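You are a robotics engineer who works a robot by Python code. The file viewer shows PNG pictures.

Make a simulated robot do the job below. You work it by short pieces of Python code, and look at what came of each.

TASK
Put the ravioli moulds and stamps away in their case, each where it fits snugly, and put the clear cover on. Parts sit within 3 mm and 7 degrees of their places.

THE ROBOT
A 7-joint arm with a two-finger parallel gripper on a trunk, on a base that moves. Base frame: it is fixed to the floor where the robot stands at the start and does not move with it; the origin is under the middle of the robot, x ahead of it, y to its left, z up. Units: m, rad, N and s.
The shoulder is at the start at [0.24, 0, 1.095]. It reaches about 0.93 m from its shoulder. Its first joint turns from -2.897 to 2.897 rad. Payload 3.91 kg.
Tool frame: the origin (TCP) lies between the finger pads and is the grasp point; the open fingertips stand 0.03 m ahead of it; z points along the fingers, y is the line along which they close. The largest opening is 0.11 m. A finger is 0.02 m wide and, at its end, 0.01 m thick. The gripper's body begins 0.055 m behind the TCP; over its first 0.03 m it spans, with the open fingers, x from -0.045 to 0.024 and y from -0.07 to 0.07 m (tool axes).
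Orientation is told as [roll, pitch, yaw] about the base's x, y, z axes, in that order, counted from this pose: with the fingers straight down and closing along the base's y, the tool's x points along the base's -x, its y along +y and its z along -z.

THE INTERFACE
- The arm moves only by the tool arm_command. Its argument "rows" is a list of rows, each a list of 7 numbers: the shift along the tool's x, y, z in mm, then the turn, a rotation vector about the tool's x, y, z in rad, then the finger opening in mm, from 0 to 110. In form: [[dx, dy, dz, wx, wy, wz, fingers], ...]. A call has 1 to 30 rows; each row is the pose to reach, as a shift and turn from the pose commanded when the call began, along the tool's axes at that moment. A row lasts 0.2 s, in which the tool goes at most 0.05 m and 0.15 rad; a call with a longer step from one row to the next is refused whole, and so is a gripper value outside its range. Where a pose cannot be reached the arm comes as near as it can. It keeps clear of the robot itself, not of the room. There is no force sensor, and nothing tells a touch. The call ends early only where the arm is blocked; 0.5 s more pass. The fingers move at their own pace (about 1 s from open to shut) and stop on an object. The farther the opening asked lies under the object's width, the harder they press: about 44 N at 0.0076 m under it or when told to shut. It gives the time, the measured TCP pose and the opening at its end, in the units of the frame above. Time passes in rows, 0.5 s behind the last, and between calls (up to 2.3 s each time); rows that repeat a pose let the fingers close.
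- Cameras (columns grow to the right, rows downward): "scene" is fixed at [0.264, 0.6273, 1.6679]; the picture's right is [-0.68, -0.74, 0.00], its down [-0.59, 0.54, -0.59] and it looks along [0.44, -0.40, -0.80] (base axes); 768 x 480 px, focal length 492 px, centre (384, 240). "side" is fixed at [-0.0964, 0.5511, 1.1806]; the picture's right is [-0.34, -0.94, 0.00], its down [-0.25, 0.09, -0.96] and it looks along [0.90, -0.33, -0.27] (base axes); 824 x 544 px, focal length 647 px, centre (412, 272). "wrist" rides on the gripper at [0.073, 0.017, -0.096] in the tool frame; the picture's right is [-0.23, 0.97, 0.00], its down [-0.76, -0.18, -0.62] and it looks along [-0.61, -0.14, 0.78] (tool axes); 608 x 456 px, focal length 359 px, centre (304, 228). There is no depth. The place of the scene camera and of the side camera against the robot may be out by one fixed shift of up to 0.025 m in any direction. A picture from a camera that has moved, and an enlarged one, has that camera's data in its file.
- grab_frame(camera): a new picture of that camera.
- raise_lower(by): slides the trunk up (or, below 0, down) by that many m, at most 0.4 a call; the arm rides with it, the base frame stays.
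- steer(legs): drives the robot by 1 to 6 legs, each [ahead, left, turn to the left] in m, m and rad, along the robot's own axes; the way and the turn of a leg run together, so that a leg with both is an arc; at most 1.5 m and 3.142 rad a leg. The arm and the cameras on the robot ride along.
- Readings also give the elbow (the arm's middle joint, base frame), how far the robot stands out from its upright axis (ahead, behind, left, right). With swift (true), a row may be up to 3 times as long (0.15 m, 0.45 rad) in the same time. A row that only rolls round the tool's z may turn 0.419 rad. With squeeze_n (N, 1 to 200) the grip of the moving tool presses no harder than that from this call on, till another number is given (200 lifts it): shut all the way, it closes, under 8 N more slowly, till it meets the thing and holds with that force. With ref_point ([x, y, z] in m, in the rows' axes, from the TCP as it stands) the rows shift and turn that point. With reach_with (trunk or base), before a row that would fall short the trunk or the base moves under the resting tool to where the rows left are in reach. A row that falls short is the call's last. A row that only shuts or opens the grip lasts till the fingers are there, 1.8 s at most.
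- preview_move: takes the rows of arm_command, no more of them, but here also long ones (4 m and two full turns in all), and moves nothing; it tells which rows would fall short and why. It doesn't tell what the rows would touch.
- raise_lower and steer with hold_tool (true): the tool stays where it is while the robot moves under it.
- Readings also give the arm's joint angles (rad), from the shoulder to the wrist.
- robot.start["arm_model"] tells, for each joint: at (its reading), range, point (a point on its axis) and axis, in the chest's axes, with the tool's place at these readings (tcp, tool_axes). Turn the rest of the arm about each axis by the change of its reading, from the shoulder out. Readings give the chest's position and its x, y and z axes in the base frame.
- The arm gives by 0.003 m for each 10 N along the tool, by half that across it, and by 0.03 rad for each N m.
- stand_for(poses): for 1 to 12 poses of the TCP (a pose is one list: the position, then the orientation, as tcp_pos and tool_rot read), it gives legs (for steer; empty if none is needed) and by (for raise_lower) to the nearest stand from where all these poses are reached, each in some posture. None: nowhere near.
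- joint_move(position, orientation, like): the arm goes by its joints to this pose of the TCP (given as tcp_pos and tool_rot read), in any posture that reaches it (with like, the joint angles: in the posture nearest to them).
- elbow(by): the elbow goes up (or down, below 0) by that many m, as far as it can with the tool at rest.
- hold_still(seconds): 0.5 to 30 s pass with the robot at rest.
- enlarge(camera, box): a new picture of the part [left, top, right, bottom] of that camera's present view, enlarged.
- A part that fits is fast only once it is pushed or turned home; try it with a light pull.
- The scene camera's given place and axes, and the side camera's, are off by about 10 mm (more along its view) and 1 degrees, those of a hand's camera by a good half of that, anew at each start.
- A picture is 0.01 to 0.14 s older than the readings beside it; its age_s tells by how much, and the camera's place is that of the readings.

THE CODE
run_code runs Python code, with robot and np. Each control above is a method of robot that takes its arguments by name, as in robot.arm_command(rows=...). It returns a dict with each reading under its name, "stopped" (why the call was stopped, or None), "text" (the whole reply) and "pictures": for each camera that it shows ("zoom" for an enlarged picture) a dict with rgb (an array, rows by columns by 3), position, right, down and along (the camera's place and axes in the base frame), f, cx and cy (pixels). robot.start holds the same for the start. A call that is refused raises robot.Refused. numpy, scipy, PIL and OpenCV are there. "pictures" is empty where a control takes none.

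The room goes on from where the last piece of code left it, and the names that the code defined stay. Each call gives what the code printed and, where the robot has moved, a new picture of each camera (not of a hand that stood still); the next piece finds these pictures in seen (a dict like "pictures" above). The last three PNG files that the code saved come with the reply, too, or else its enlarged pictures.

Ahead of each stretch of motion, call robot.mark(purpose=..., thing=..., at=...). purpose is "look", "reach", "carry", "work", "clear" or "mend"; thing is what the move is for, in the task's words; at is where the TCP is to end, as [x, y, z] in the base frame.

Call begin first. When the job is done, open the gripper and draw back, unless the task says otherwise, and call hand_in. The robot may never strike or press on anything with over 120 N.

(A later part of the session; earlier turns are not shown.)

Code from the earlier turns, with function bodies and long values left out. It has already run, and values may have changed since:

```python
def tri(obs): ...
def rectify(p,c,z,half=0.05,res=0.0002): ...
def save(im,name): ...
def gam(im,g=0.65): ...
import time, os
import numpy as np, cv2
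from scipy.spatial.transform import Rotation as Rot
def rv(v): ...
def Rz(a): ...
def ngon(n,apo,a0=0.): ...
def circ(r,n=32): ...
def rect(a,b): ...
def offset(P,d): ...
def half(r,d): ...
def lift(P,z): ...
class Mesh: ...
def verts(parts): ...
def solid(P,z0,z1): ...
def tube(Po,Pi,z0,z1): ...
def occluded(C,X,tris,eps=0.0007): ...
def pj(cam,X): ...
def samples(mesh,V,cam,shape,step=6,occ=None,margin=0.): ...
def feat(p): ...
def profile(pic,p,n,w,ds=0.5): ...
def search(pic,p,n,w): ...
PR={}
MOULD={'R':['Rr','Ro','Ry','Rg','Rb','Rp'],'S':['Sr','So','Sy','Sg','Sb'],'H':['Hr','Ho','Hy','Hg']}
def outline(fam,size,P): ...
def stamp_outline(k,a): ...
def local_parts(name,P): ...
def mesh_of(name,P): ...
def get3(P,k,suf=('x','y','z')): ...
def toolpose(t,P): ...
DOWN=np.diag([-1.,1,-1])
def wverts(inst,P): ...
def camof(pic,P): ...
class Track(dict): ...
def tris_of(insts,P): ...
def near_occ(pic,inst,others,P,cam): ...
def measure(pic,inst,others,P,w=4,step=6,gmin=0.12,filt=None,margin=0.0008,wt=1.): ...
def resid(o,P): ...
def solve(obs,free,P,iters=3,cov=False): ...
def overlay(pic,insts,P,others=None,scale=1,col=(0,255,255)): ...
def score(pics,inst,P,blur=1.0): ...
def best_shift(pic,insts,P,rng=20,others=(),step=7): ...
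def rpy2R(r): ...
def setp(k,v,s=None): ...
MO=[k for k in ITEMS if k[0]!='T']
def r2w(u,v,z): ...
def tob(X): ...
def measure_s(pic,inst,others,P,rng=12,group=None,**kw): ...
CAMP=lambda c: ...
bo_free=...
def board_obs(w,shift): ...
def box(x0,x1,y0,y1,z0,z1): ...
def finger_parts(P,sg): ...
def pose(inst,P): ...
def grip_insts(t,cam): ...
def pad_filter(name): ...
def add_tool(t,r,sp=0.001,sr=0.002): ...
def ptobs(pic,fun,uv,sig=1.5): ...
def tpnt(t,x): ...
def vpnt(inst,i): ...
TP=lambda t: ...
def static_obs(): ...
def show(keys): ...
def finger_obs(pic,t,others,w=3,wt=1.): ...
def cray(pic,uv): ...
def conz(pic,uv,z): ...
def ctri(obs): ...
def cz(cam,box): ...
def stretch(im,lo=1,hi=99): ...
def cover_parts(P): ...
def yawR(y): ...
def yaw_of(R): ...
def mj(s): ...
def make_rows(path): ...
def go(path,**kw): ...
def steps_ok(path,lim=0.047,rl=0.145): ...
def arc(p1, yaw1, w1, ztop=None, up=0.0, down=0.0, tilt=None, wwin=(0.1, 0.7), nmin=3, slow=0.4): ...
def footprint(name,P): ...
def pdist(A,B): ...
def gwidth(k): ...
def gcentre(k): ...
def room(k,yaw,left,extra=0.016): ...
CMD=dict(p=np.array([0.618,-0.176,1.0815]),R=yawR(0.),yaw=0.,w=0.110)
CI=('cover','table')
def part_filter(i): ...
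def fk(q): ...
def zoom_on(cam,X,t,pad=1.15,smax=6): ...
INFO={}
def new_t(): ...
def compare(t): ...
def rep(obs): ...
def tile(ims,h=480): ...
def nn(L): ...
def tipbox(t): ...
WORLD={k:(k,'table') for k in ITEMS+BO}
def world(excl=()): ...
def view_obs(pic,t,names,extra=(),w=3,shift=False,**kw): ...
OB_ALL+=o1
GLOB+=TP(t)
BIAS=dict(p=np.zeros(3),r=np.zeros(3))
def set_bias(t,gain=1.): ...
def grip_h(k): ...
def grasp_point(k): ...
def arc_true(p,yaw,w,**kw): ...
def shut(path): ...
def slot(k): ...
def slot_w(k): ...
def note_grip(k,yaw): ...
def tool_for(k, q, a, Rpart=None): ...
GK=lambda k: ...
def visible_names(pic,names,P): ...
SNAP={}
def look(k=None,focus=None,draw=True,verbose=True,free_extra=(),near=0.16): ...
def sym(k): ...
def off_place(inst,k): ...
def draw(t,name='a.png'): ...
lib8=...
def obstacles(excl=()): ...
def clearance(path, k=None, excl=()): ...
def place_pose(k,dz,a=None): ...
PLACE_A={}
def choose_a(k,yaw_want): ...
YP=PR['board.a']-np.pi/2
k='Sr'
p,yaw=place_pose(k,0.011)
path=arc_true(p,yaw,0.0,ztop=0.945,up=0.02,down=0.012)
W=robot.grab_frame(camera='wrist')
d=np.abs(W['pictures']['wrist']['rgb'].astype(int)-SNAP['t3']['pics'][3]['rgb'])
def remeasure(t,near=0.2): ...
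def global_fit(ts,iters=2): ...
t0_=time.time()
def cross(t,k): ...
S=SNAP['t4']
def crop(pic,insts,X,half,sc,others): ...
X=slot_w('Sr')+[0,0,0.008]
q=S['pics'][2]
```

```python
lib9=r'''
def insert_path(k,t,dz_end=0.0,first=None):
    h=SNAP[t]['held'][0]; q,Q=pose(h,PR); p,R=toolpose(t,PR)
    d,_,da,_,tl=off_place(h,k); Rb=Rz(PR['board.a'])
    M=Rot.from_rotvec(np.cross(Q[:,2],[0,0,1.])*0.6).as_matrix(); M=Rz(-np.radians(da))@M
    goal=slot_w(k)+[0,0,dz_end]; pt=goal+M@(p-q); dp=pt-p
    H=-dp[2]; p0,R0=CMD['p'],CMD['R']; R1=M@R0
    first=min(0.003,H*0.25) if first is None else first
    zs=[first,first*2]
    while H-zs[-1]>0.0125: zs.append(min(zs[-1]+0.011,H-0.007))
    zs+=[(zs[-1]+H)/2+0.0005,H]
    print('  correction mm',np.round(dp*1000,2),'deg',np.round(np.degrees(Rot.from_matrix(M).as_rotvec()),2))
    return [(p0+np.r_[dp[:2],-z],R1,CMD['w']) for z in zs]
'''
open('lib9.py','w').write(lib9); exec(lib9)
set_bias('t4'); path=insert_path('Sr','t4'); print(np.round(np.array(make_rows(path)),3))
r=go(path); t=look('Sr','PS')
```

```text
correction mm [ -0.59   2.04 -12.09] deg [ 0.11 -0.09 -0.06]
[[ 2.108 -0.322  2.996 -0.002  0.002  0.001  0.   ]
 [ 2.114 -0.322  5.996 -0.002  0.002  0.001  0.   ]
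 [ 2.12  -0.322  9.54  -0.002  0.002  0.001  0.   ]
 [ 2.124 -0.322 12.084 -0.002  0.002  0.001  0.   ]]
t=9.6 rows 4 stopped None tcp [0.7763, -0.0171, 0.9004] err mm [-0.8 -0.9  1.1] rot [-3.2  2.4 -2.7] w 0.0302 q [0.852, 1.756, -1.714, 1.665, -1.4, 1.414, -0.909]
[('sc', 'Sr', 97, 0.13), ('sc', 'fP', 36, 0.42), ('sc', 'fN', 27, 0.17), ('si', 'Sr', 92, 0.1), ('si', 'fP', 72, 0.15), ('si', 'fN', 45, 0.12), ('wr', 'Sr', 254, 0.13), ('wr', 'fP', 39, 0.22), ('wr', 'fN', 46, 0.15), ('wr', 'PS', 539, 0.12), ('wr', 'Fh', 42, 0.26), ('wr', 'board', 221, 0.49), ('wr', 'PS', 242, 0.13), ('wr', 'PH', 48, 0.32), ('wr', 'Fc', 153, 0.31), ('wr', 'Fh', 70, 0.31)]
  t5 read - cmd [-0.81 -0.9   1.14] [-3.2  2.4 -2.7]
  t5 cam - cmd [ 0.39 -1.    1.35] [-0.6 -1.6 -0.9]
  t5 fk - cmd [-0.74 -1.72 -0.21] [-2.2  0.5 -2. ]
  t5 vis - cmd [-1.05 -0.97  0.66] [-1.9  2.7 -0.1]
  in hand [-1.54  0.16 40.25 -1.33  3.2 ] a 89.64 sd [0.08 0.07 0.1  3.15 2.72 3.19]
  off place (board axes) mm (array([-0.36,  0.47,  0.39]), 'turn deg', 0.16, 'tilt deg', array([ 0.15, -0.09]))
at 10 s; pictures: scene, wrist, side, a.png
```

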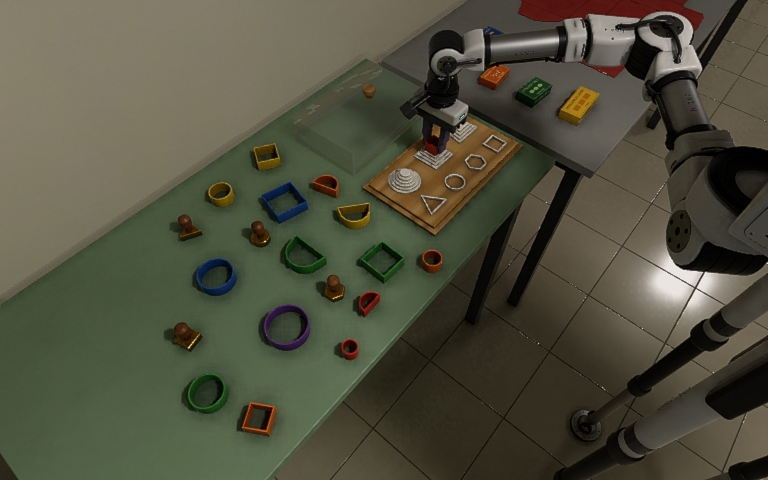

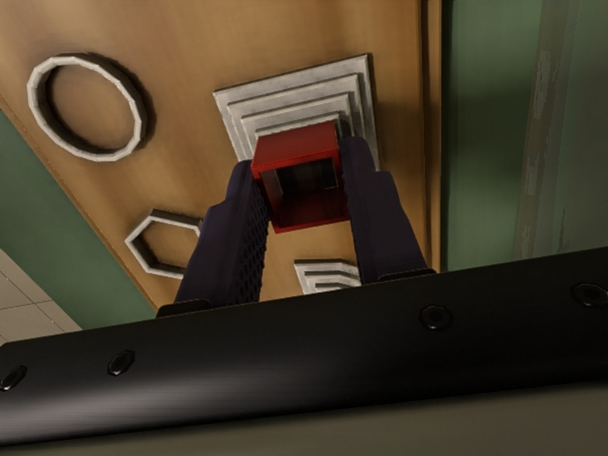

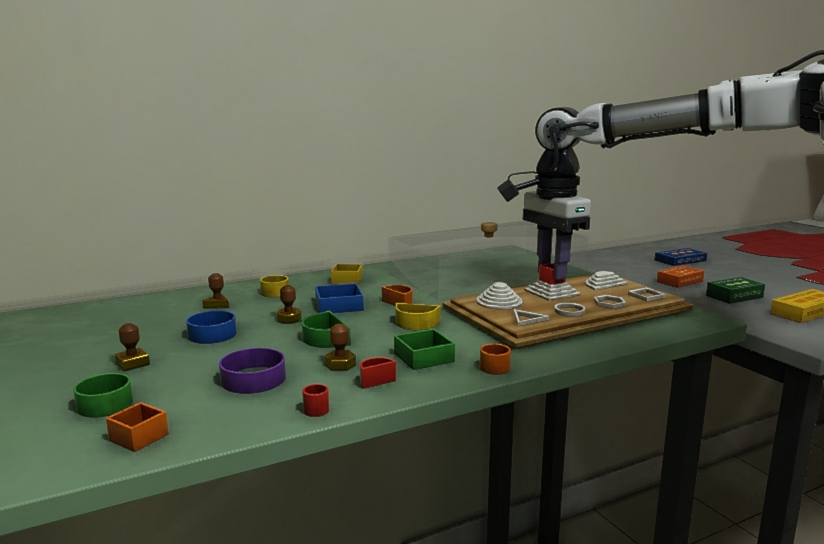

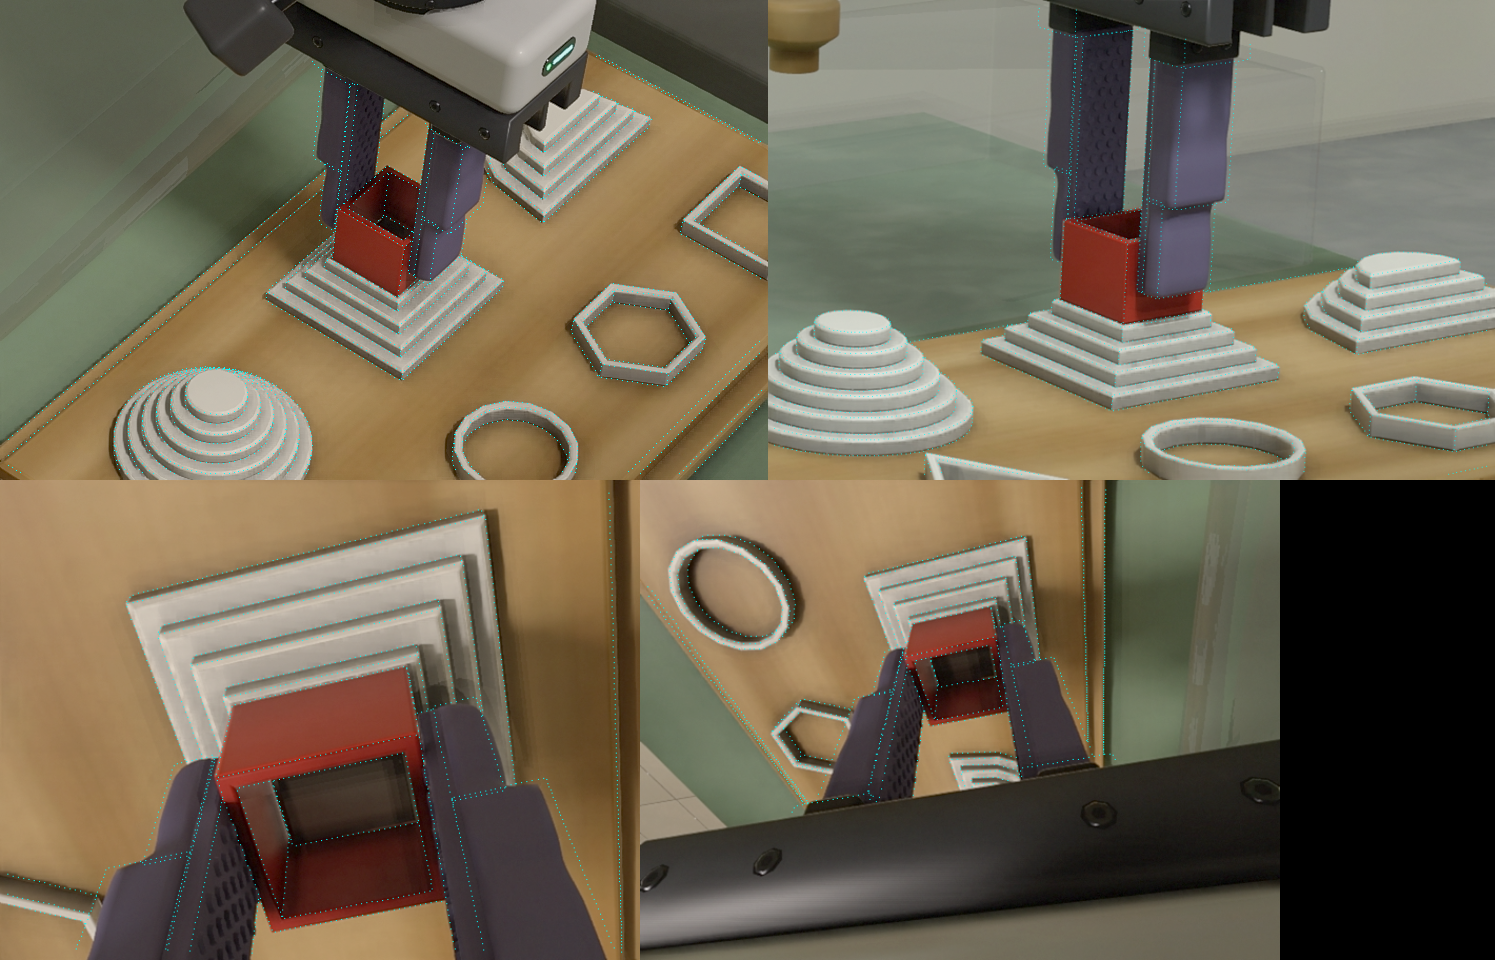

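```python
NAME={'R':'round mould','S':'square mould','H':'half-round mould'}; COL=dict(r='red',o='orange',y='yellow',g='green',b='blue',p='purple')
def label(k):
    if k=='cover': return 'clear cover'
    if k[0]=='T': return {'t':'triangle','c':'round','h':'hexagon','s':'square'}[k[1]]+' stamp'
    return COL[k[1]]+' '+NAME[k[0]]
BK=lambda k:['b'+k+'.'+a for a in ('x','y','z','rx','ry','a')]
def fl(v): return [float(x) for x in v]
def release(k,t,extra=0.012):
    q,Q=pose(SNAP[t]['held'][0],PR); p,R=pose(('board','table'),PR); d=R.T@(q-p); M=R.T@Q
    for a,v,s in zip(BK(k),[d[0],d[1],slot(k)[2],0,0,np.arctan2(M[1,0],M[0,0])],[0.001,0.001,0.002,0.02,0.02,0.03]): setp(a,v,s)
    top=PR['tz']+PR['b.z1']+(PR['k.z3'] if k[0]=='T' else (len(MOULD[k[0]])-1)*PR['sh']+PR['mh'])
    p0,R0=CMD['p'],CMD['R']; w=gwidth(k)+extra; H=top+0.008+0.03-(p0[2]+BIAS['p'][2])
    path=[(p0,R0,w)]+[(p0+[0,0,H*s],R0,w) for s in (0.2,0.65,1.0)]
    robot.mark(purpose='clear',thing=label(k),at=fl(path[-1][0]))
    go(path); WORLD[k]=(k,('board','b'+k))
def pick_path(k,yaw,extra=0.016,ztop=0.94):
    return shut(arc_true(grasp_point(k),yaw,gwidth(k)+extra,ztop=ztop,up=0.003,down=0.022 if k[0]!='T' else 0.026,wwin=(0.12,0.7)))
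def pick(k,yaw,extra=0.016,ztop=0.94,need=5,force=15):
    path=pick_path(k,yaw,extra,ztop); c=clearance(path[:-1]); print('  reach clearance',c)
    assert all(d>=need for n,d in c.items()),c
    pv=robot.preview_move(rows=make_rows(path))['text']; assert 'every row is in reach' in pv,pv
    robot.mark(purpose='reach',thing=label(k),at=fl(grasp_point(k)))
    r=go(path,squeeze_n=force); note_grip(k,yaw); print('  width',r['gripper_width'],'expected',round(gwidth(k),4))
    assert abs(r['gripper_width']-gwidth(k))<0.003
def hover_dz(k):
    if k[0]=='T': return PR['fh']+0.005
    return 0.010 if MOULD[k[0]][0]==k else PR['sh']+PR['mh']+0.005
def holder(k): return 'F'+k[1] if k[0]=='T' else 'P'+k[0]
def carry(k,yaw_want=None,ztop=0.945,up=0.025,need=6):
    choose_a(k,YP if yaw_want is None else yaw_want); p,yaw=place_pose(k,hover_dz(k))
    for zt in np.arange(max(ztop,p[2]+0.014),1.02,0.006):
        path=arc_true(p,yaw,0.0,ztop=zt,up=up,down=0.007); c=clearance(path,k)
        own=[holder(k),'board']+(MOULD[k[0]] if k[0]!='T' else [])
        if all(d>=(need if n not in own else 4) for n,d in c.items()): break
    else: raise RuntimeError(c)
    print('  carry clearance',c,'ztop',round(zt,3),'yaw',round(np.degrees(yaw),1))
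    pv=robot.preview_move(rows=make_rows(path))['text']; assert 'every row is in reach' in pv,pv
    robot.mark(purpose='carry',thing=label(k),at=fl(place_pose(k,0)[0]))
    go(path)
BIAS['p']=np.array([-0.001,-0.0003,-0.0004]); BIAS['r']=np.array([0.001,0.0,0.0])
release('Sr','t5'); pick('Rr',YP); t=look('Rr')
```

```text
t=11.3 rows 4 stopped None tcp [0.7766, -0.0166, 0.9222] err mm [-0.5 -0.4 -1.3] rot [-3.2  2.4 -2.7] w 0.0429 q [0.857, 1.785, -1.682, 1.663, -1.368, 1.442, -0.913]
  reach clearance {'Rr': 8.1, 'Sr': 12.6}
t=16.4 rows 16 stopped None tcp [0.5498, 0.4282, 0.8599] err mm [-1.2  0.8 -0.2] rot [-1.  -0.2  1.4] w 0.0277 q [-0.127, 1.749, -1.808, 1.691, -1.417, 1.319, 0.087]
  width 0.0277 expected 0.0287
[('sc', 'Rr', 60, 0.08), ('sc', 'fP', 11, 0.24), ('sc', 'fN', 10, 0.12), ('si', 'Rr', 83, 0.09), ('si', 'fP', 62, 0.16), ('si', 'fN', 64, 0.03), ('wr', 'Rr', 393, 0.06), ('wr', 'fP', 80, 0.12), ('wr', 'fN', 97, 0.1), ('wr', 'Rp', 79, 0.16), ('wr', 'Th', 42, 0.24)]
  t6 read - cmd [-1.23  0.84 -0.22] [-1.  -0.2  1.4]
  t6 cam - cmd [-0.05  0.37 -0.38] [ 0.3 -2.   0.6]
  t6 fk - cmd [-0.08 -0.11 -1.48] [-0.6 -0.3  0.9]
  t6 vis - cmd [ 0.25  1.44 -0.18] [-0.3 -0.3  2.2]
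  in hand [-1.49  0.1  40.04 -0.3   2.31] a 83.67 sd [ 0.06  0.06  0.09  2.81  2.   25.45]
at 16 s; pictures: scene, wrist, side, a.png
```

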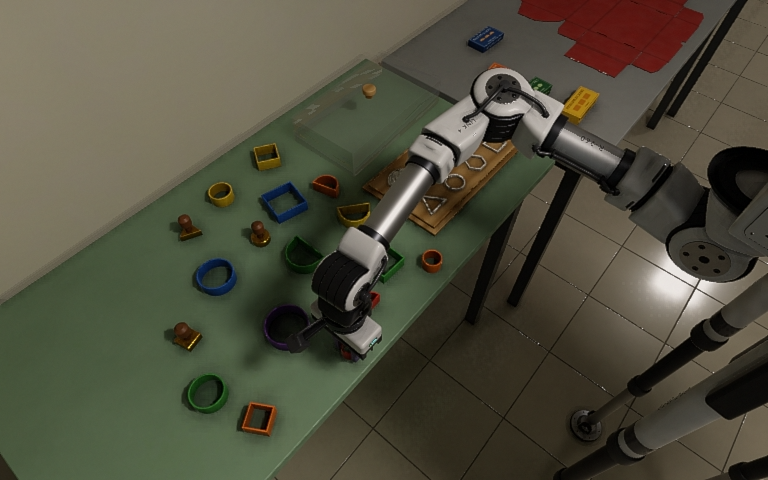

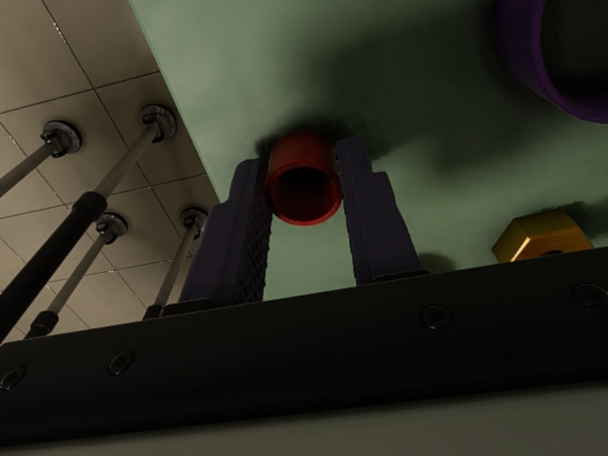

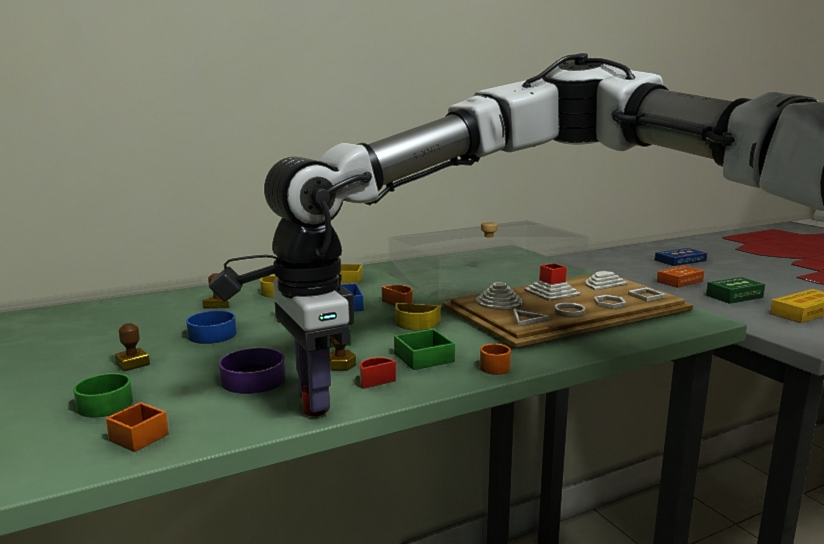

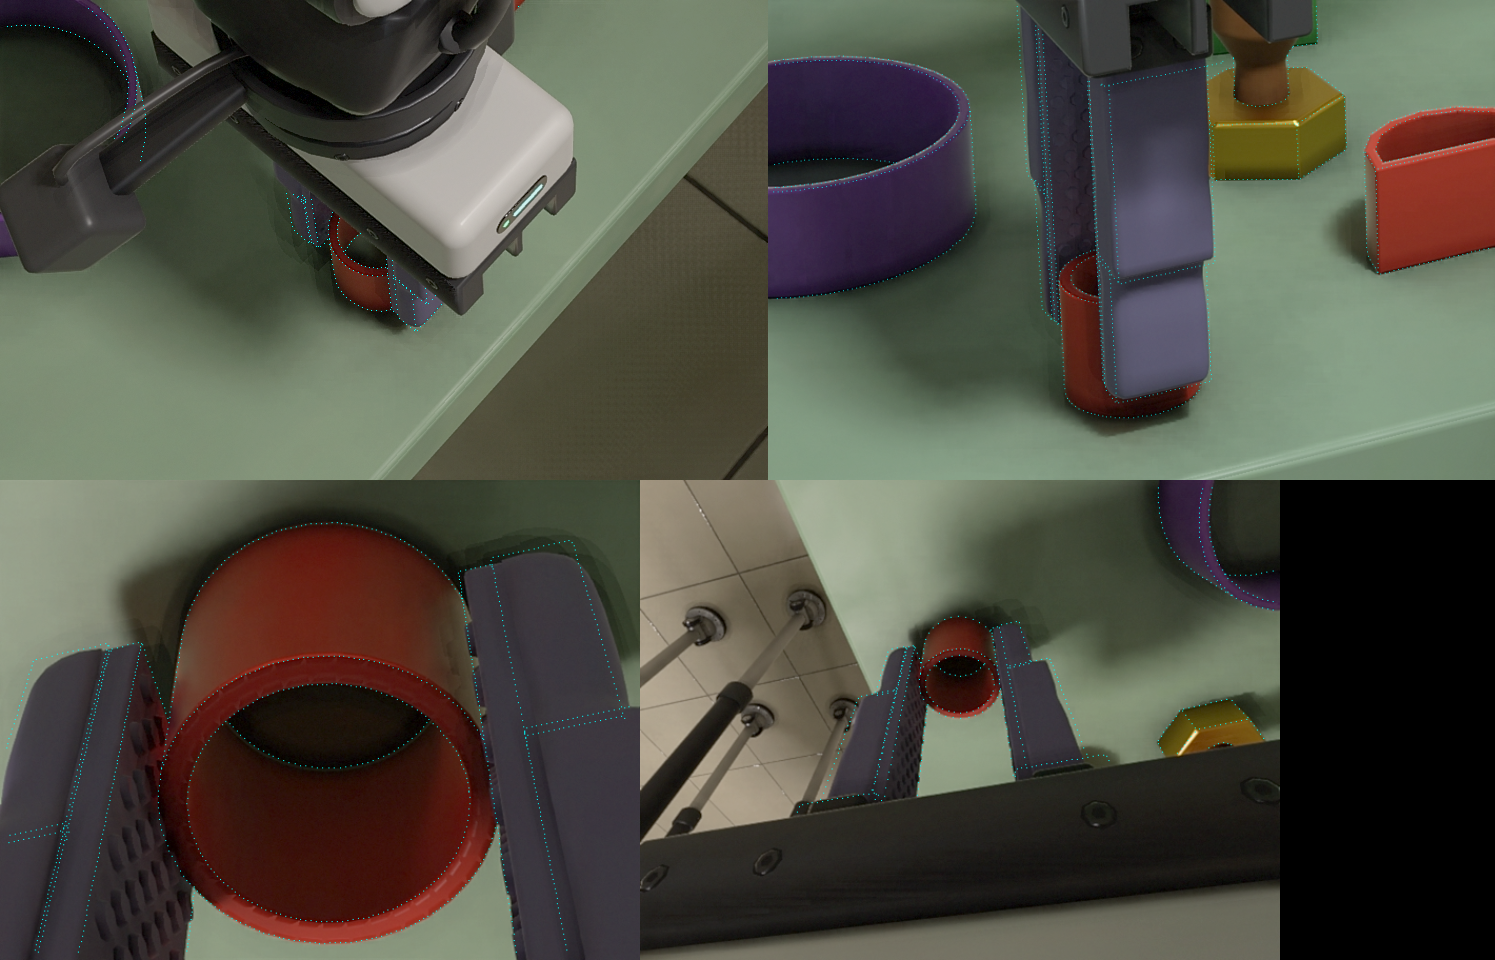

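```python
B_PLACE=dict(p=np.array([-0.0007,-0.0013,-0.0002]),r=np.array([0.001,0.0,0.0])); B_PICK=dict(p=np.array([-0.0005,0.001,-0.0004]),r=np.array([0.001,0.0,0.0]))
BIAS.update(B_PLACE); carry('Rr'); t=look('Rr','PR'); cross(t,'Rr')
```

```text
carry clearance {'PR': 6.0} ztop 0.945 yaw -83.2
t=19.4 rows 13 stopped None tcp [0.7639, 0.0863, 0.9167] err mm [-1.  -1.3  2.2] rot [0.8 2.  1.4] w 0.0277 q [0.668, 1.784, -1.698, 1.682, -1.37, 1.424, -0.707]
[('sc', 'Rr', 60, 0.17), ('sc', 'fP', 42, 0.31), ('sc', 'fN', 27, 0.09), ('si', 'Rr', 65, 0.14), ('si', 'fP', 84, 0.27), ('si', 'fN', 48, 0.05), ('wr', 'Rr', 215, 0.14), ('wr', 'fP', 46, 0.18), ('wr', 'fN', 59, 0.12), ('wr', 'PR', 682, 0.2), ('wr', 'Ft', 30, 0.14), ('wr', 'Fc', 10, 0.25), ('wr', 'board', 175, 0.34), ('wr', 'PR', 275, 0.27), ('wr', 'PS', 97, 0.44), ('wr', 'Ft', 132, 0.17), ('wr', 'Fc', 33, 0.23), ('wr', 'Sr', 9, 0.74)]
  t7 read - cmd [-0.99 -1.3   2.21] [0.8 2.  1.4]
  t7 cam - cmd [ 0.02 -0.96 -0.43] [0.4 1.5 0.1]
  t7 fk - cmd [-0.5  -1.04 -0.51] [1.2 0.8 3.4]
  t7 vis - cmd [-0.62 -1.24 -0.04] [2.5 0.4 1.5]
  in hand [-1.44  0.05 39.63 -7.76 -3.9 ] a 84.09 sd [ 0.07  0.07  0.1   3.09  2.58 28.82]
  off place (board axes) mm (array([ 0.03,  0.16, 10.57]), 'turn deg', 0.0, 'tilt deg', array([0.46, 0.14]))
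fixed (array([ 0.02,  0.1 , 10.56]), 'turn deg', 0.0, 'tilt deg', array([ 0.58, -0.01])) [-1.6  -0.06 39.98]
wrist (array([-0.18, -0.06,  9.96]), 'turn deg', 0.0, 'tilt deg', array([0.41, 0.11])) [-1.44  0.05 39.63]
wrist noboard (array([-0.17, -0.05, 10.05]), 'turn deg', 0.0, 'tilt deg', array([0.48, 0.1 ])) [-1.44  0.05 39.63]
at 19 s; pictures: scene, wrist, side, a.png
```

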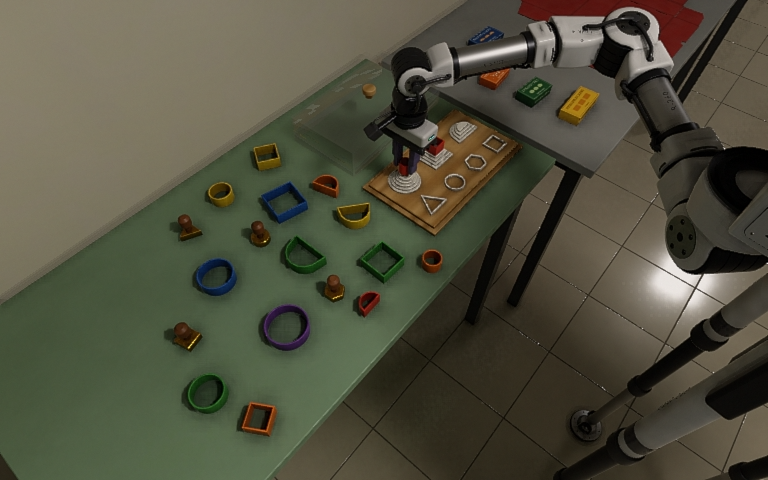

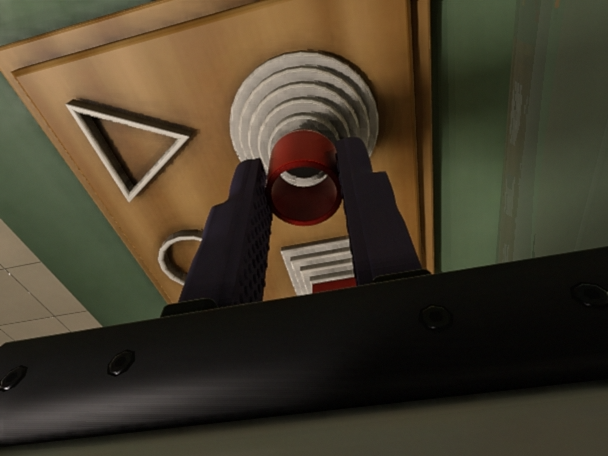

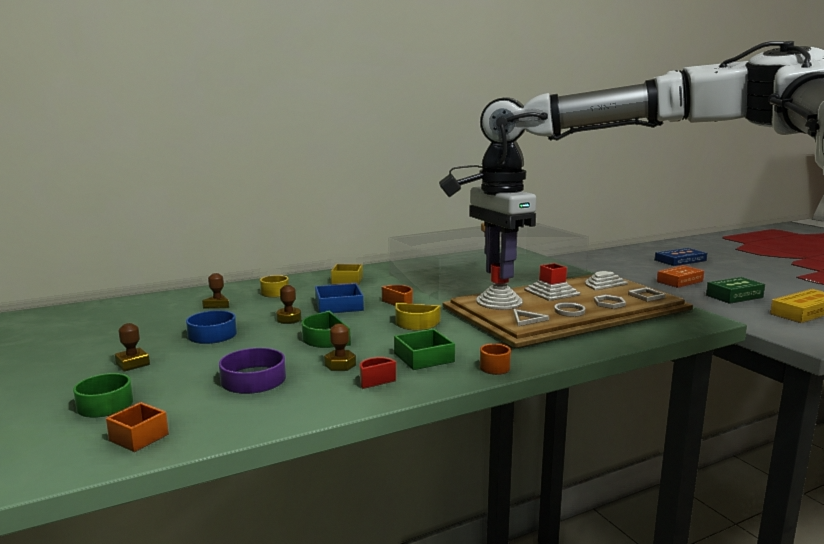

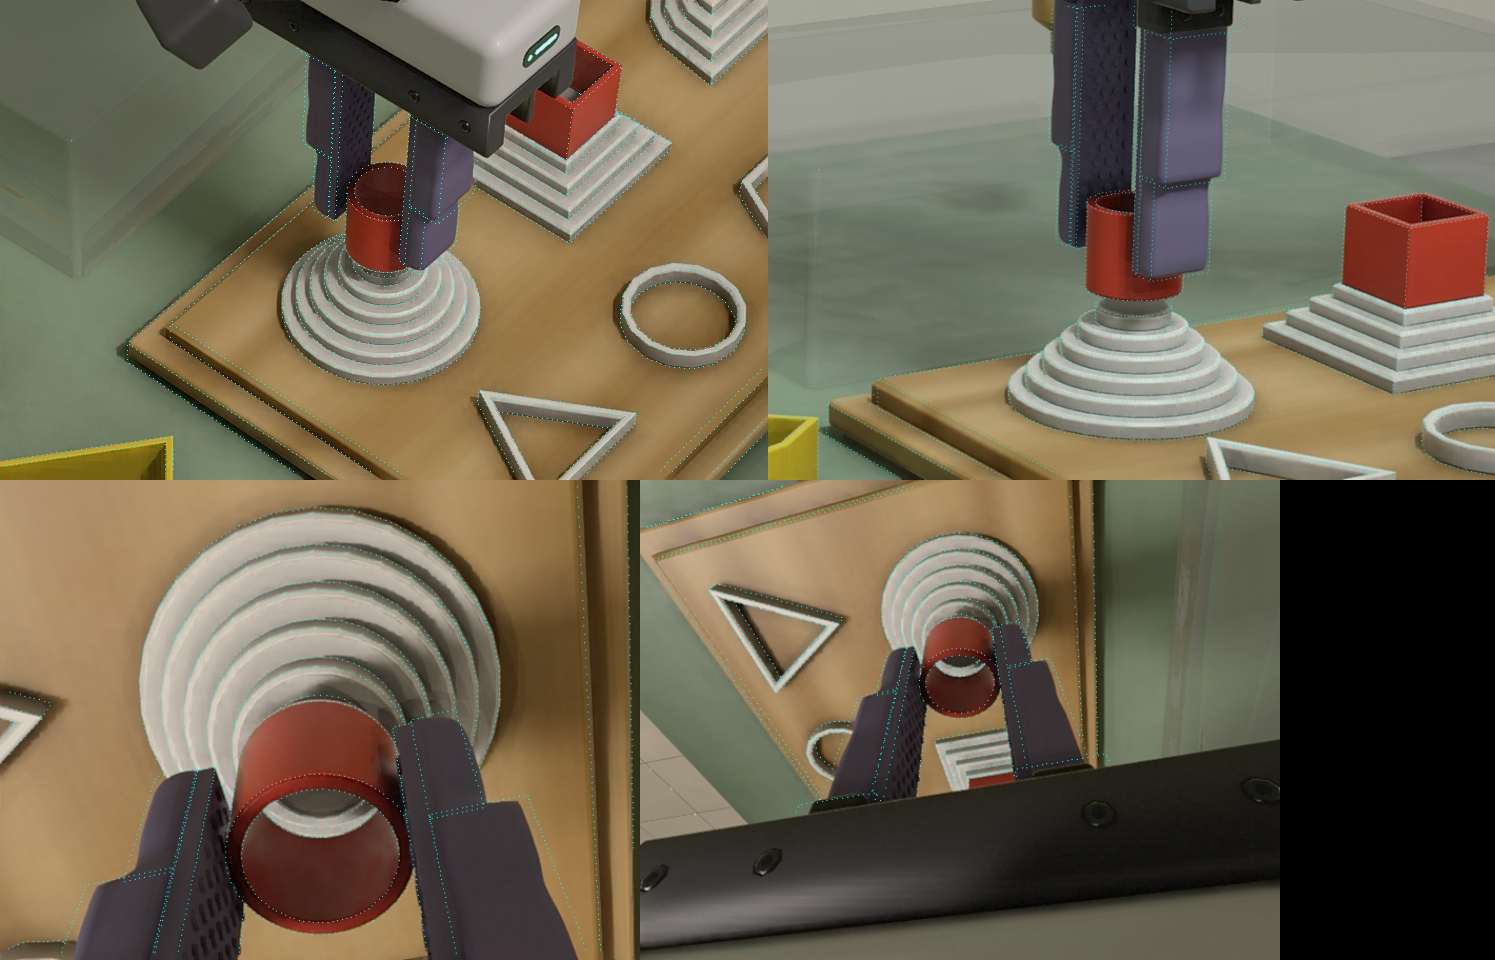

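```python
lib9=lib9.replace("np.cross(Q[:,2],[0,0,1.])*0.6","np.cross(Q[:,2],[0,0,1.])*(0.8 if np.linalg.norm(tl)>0.7 else 0.)"); exec(lib9)
def seated(k,t):
    d,_,da,_,tl=off_place(SNAP[t]['held'][0],k); lim=1.3 if k[0]!='T' else 2.0
    return np.linalg.norm(d[:2])<lim and d[2]<1.3 and abs(da)<3 and np.linalg.norm(tl)<1.5
def brief(t,k,place=True):
    p,R=toolpose(t,PR); pc,Rc=INFO[t]['cmd']; S=SNAP[t]
    rs=[(o['cam']['cam'][:2],len(o['t']),round(float(np.median(np.abs(resid(o,PR)))*o['mm']),2)) for o in S['obs'] if o['inst'][0]==k]
    print(' ',t,'vis-cmd',np.round((p-pc)*1000,2),np.round(Rot.from_matrix(R@Rc.T).as_rotvec()*1000,1),'in hand',np.round([PR[x]*1000 for x in GK(k)[:5]],1),round(np.degrees(PR['g'+k+'.a']),1),rs)
    if place: print('  off place',*off_place(S['held'][0],k))
def lk(k,place=True,drawit=False):
    t=look(k,holder(k) if place else None,drawit=drawit,verbose=False) if not place else look_q(k,drawit); brief(t,k,place); return t
import io,contextlib
def look_q(k,drawit):
    with contextlib.redirect_stdout(io.StringIO()): return look(k,holder(k),drawit=drawit,verbose=False)
def seat(k,t):
    go(insert_path(k,t,0.0003)); t=lk(k)
    if not seated(k,t): draw(t); raise RuntimeError('not seated')
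    return t
def fetch(k,yaw,yaw_place=None,extra=0.016,**kw):
    BIAS.update(B_PICK); pick(k,yaw,extra); t=lk(k,False)
    BIAS.update(B_PLACE); carry(k,yaw_place,**kw); t=lk(k,drawit=True); return t
t=seat('Rr','t7'); release('Rr',t)
t=fetch('Hr',PR['Hr.a']-np.pi/2,extra=0.014); cross(t,'Hr')
```

```text
correction mm [ -0.01  -0.17 -10.27] deg [0. 0. 0.]
t=20.4 rows 4 stopped None tcp [0.7642, 0.0887, 0.9044] err mm [-0.7  1.3  0.2] rot [-1.  -0.2  1.4] w 0.0277 q [0.663, 1.772, -1.714, 1.681, -1.386, 1.412, -0.703]
  t8 vis-cmd [-0.33 -0.94  0.63] [ 4.1 -3.1  2.1] in hand [ -1.5  -0.2  39.7 -13.8  -1.5] 83.0 [('sc', 60, 0.15), ('si', 59, 0.15), ('wr', 203, 0.12)]
  off place [0.26 0.21 0.84] turn deg 0.0 tilt deg [ 0.59 -0.06]
t=21.8 rows 4 stopped None tcp [0.7657, 0.0892, 0.9286] err mm [0.8 1.8 0.3] rot [ 0.  -0.1 -1.6] w 0.0409 q [0.668, 1.801, -1.682, 1.677, -1.354, 1.44, -0.709]
  reach clearance {'Hr': 7.0, 'Rr': 11.8, 'Th': 16.4}
t=25.8 rows 12 stopped None tcp [0.6001, 0.3435, 0.8605] err mm [0.1 1.5 0.4] rot [-0.7 -2.3 -4.4] w 0.024 q [0.117, 1.759, -1.794, 1.817, -1.44, 1.312, -0.051]
  width 0.024 expected 0.0248
  t9 vis-cmd [0.53 1.13 0.62] [-0.6 -1.6 -4.5] in hand [ 0.1  0.  41.1 -4.2  1.8] 90.1 [('sc', 97, 0.09), ('si', 168, 0.08), ('wr', 389, 0.06)]
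  carry clearance {'PH': 5.9, 'Sr': 18.6, 'Th': 24.1, 'board': 24.8} ztop 0.945 yaw -83.3
t=29.5 rows 16 stopped None tcp [0.7889, -0.1259, 0.9046] err mm [-2.1  0.4 -1. ] rot [-2.1  0.6 -0.4] w 0.024 q [0.99, 1.737, -1.7, 1.548, -1.405, 1.449, -1.15]
  t10 vis-cmd [-2.1   0.11 -1.02] [-4.8  1.5  1.3] in hand [ 0.4  0.1 40.5 -7.1  2.9] 90.0 [('sc', 83, 0.27), ('si', 103, 0.12), ('wr', 289, 0.12)]
  off place [-1.29  1.66  9.74] turn deg -0.02 tilt deg [0.53 0.15]
fixed (array([-1.17,  1.62,  9.7 ]), 'turn deg', 0.23, 'tilt deg', array([ 0.45, -0.12])) [ 0.26 -0.2  41.02]
wrist (array([-1.49,  1.5 ,  9.62]), 'turn deg', -0.01, 'tilt deg', array([ 0.36, -0.  ])) [ 0.42  0.07 40.5 ]
wrist noboard (array([-1.52,  1.54,  9.79]), 'turn deg', -0.13, 'tilt deg', array([ 0.38, -0.03])) [ 0.42  0.07 40.5 ]
at 29 s; pictures: scene, wrist, side, a.png
```

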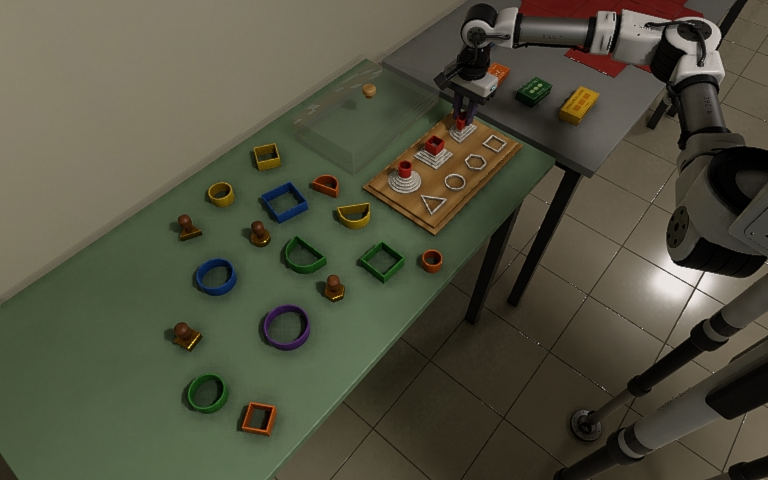

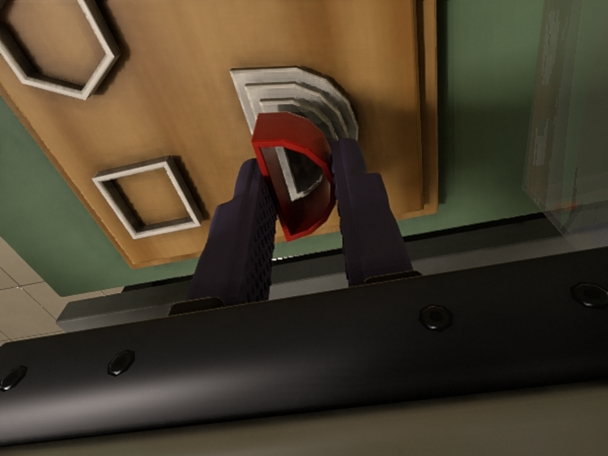

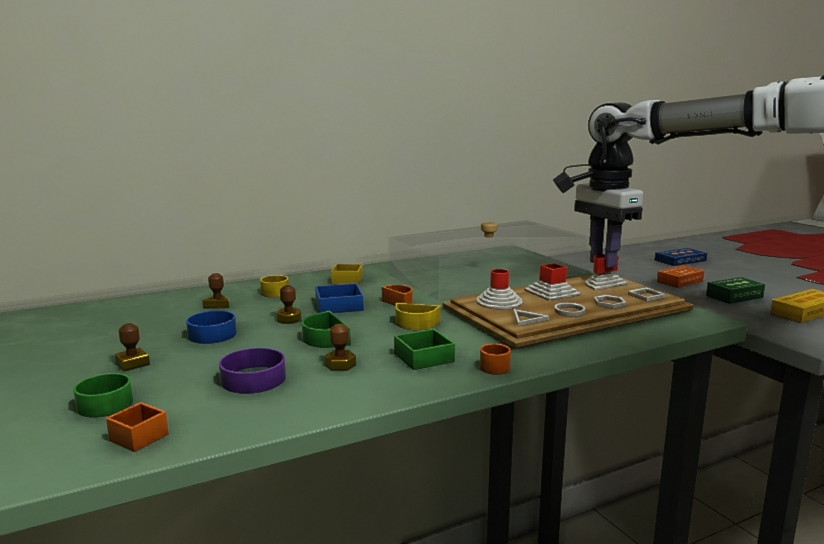

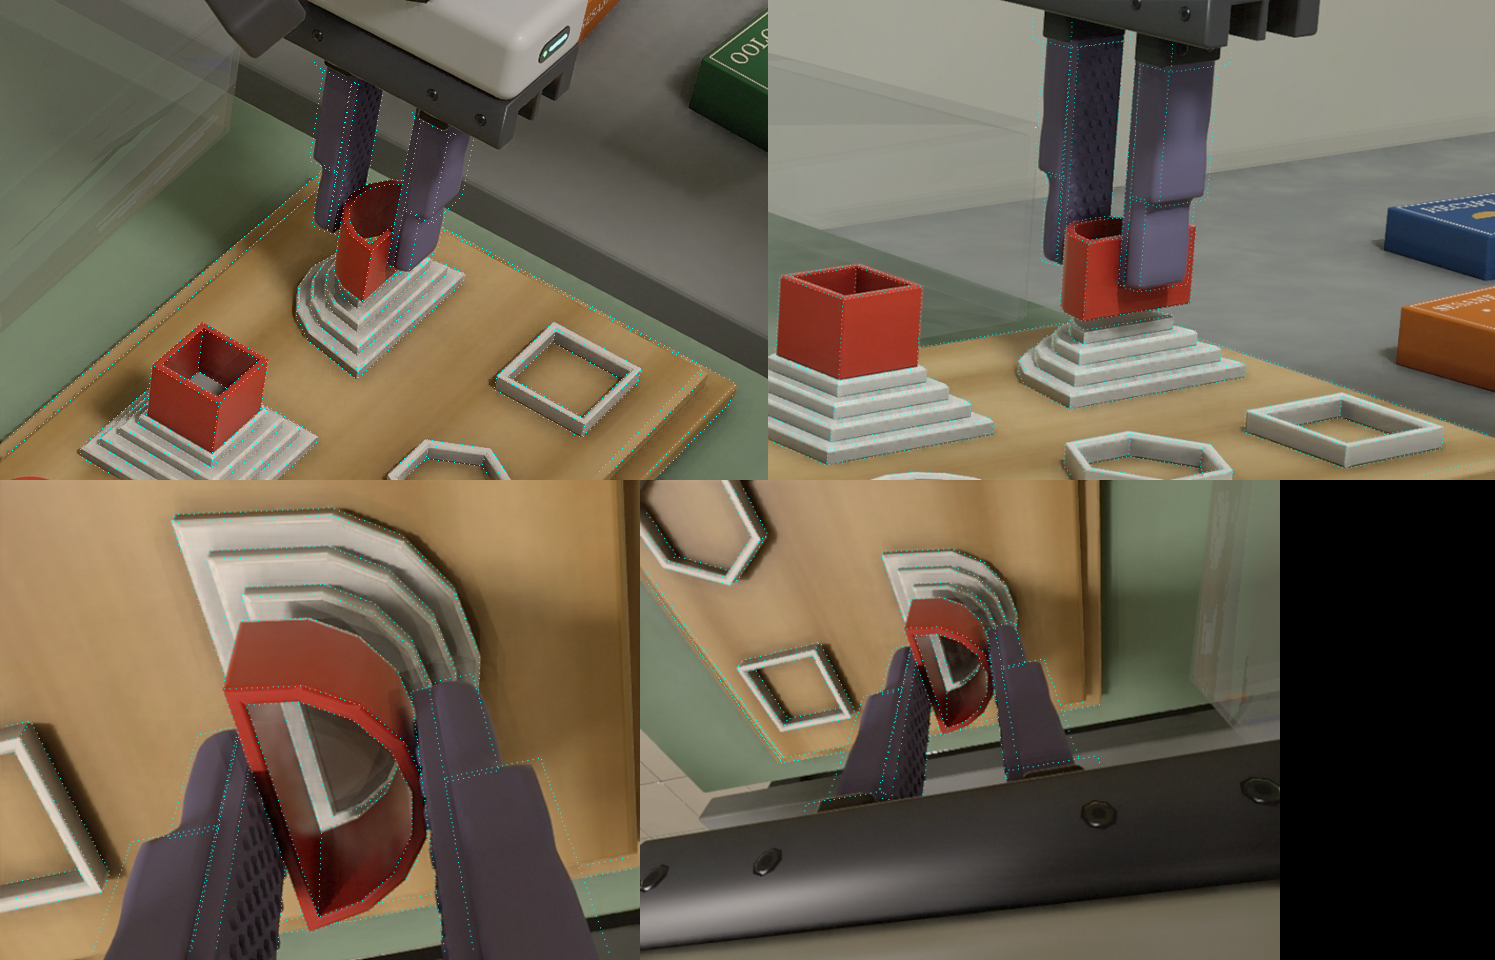

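```python
lib9=lib9.replace("H=-dp[2];","dp[:2]*=0.85; H=-dp[2];"); exec(lib9)
t=seat('Hr',t); release('Hr',t)
t=fetch('Ro',YP); cross(t,'Ro')
```

```text
correction mm [ 1.25 -1.27 -9.44] deg [0.   0.   0.02]
t=30.6 rows 4 stopped None tcp [0.7922, -0.1276, 0.8968] err mm [-0.  -0.   0.6] rot [-1.9 -1.3 -0.8] w 0.024 q [0.986, 1.723, -1.712, 1.541, -1.415, 1.436, -1.154]
  t11 vis-cmd [-1.68 -0.43 -0.69] [-3.5  0.1  0.5] in hand [ 0.4  0.1 40.8 -6.4  9.5] 90.0 [('sc', 82, 0.19), ('si', 109, 0.21), ('wr', 250, 0.08)]
  off place [ 0.22 -0.32  0.34] turn deg 0.0 tilt deg [ 0.4  -0.29]
t=32.3 rows 4 stopped None tcp [0.7916, -0.1269, 0.9184] err mm [-0.6  0.7  0.1] rot [-1.7 -2.3 -0.8] w 0.0371 q [0.99, 1.752, -1.684, 1.539, -1.389, 1.466, -1.157]
  reach clearance {'Ro': 8.1, 'Hr': 12.8, 'Sr': 24.5, 'Sg': 24.9}
t=37.0 rows 14 stopped None tcp [0.5808, 0.1884, 0.8607] err mm [-0.8  1.2  0.6] rot [-1.7 -2.3 -2.6] w 0.0382 q [0.56, 1.796, -1.768, 2.197, -1.503, 1.283, -0.082]
  width 0.0382 expected 0.0388
  t12 vis-cmd [-0.84  0.66  0.13] [ 0.3 -1.6 -0.4] in hand [ 0.4  0.1 40.6 -2.9  4. ] 82.9 [('sc', 140, 0.1), ('si', 125, 0.1), ('wr', 445, 0.06)]
  carry clearance {'Rr': 6.8} ztop 0.95 yaw -83.2
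t=39.1 rows 9 stopped None tcp [0.7643, 0.0858, 0.9364] err mm [-0.9  0.   0.5] rot [-2.  -0.4 -1.6] w 0.0382 q [0.677, 1.805, -1.66, 1.677, -1.349, 1.463, -0.709]
  t13 vis-cmd [-1.01 -1.03 -0.4 ] [-1.1 -0.2 -0.3] in hand [ 0.4  0.1 40.2 -3.  -3.9] 83.2 [('sc', 113, 0.16), ('si', 89, 0.17), ('wr', 276, 0.11)]
  off place [-0.24  0.26 36.03] turn deg 0.0 tilt deg [0.17 0.35]
fixed (array([-0.34,  0.23, 36.1 ]), 'turn deg', 0.0, 'tilt deg', array([0.16, 0.41])) [ 0.27 -0.24 40.31]
wrist (array([-0.51, -0.  , 35.78]), 'turn deg', 0.0, 'tilt deg', array([-0.01,  0.21])) [ 0.39  0.08 40.17]
wrist noboard (array([-0.52,  0.02, 35.89]), 'turn deg', 0.0, 'tilt deg', array([0.  , 0.18])) [ 0.39  0.08 40.17]
at 39 s; pictures: scene, wrist, side, a.png
```

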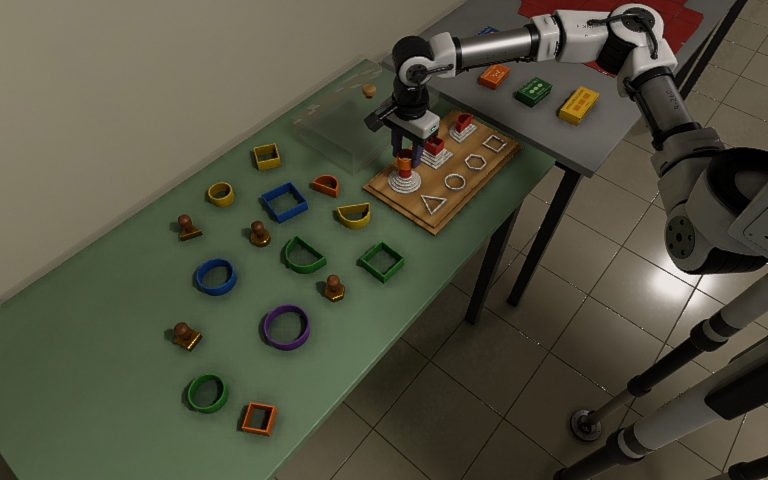

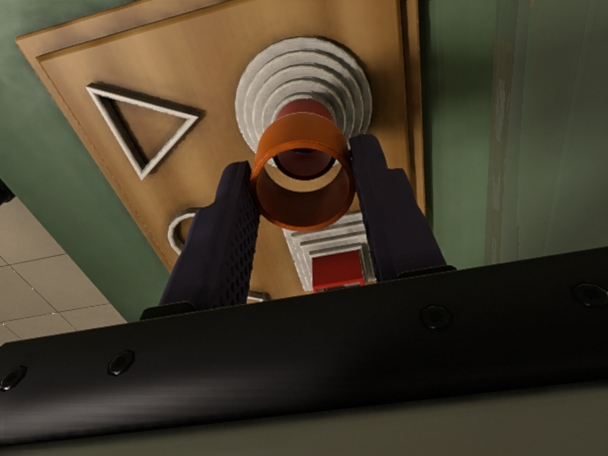

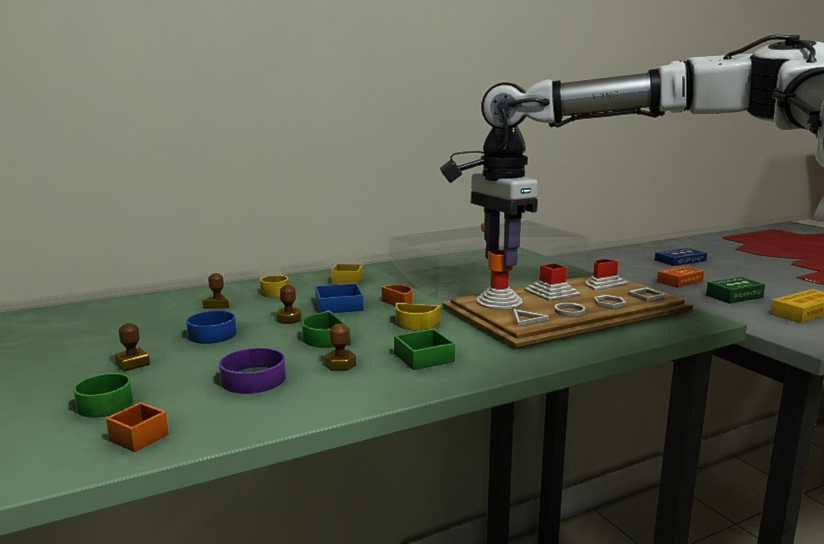

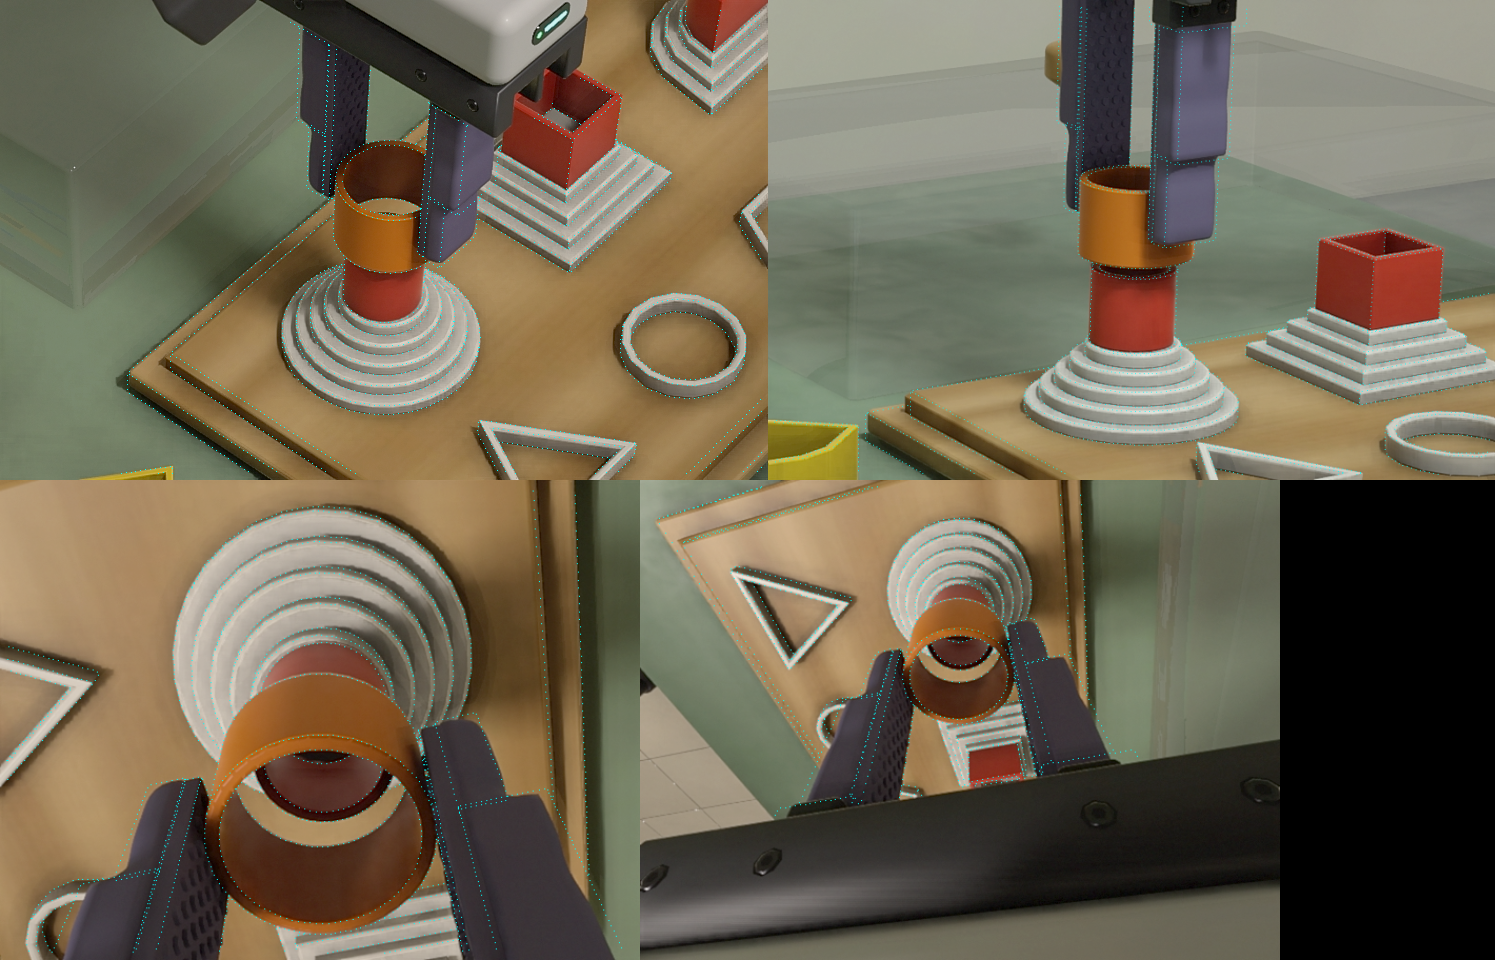

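```python
def lower(k,t,dz=0.0075):
    path=insert_path(k,t,dz); go(path); return lk(k)
t=lower('Ro',t); t=seat('Ro',t); draw(t)
```

```text
correction mm [  0.23  -0.19 -28.53] deg [0. 0. 0.]
t=40.5 rows 5 stopped None tcp [0.764, 0.0865, 0.907] err mm [-1.4  0.9 -0.4] rot [-1.7 -2.3 -1.6] w 0.0382 q [0.67, 1.77, -1.7, 1.688, -1.389, 1.422, -0.696]
  t14 vis-cmd [-1.86  0.38 -0.9 ] [-3.1 -2.9 -0.8] in hand [ 0.7  0.1 40.2 -5.5  6.8] 84.2 [('sc', 98, 0.14), ('si', 87, 0.12), ('wr', 267, 0.08)]
  off place [-0.6   1.73  6.97] turn deg 0.0 tilt deg [ 0.18 -0.13]
  correction mm [ 0.67 -1.4  -6.67] deg [0. 0. 0.]
t=41.7 rows 4 stopped None tcp [0.7659, 0.0844, 0.9001] err mm [-0.2  0.2 -0.6] rot [ 0.1 -1.1 -2.6] w 0.0382 q [0.672, 1.761, -1.709, 1.684, -1.398, 1.415, -0.702]
  t15 vis-cmd [-1.26 -0.29 -0.22] [-3.7 -3.2 -1.4] in hand [ 0.6  0.3 40.2 -0.3  7. ] 82.3 [('sc', 83, 0.24), ('si', 65, 0.11), ('wr', 231, 0.1)]
  off place [ 0.6  -0.55  0.97] turn deg 0.0 tilt deg [-0.13 -0.11]
at 42 s; pictures: scene, wrist, side, a.png
```

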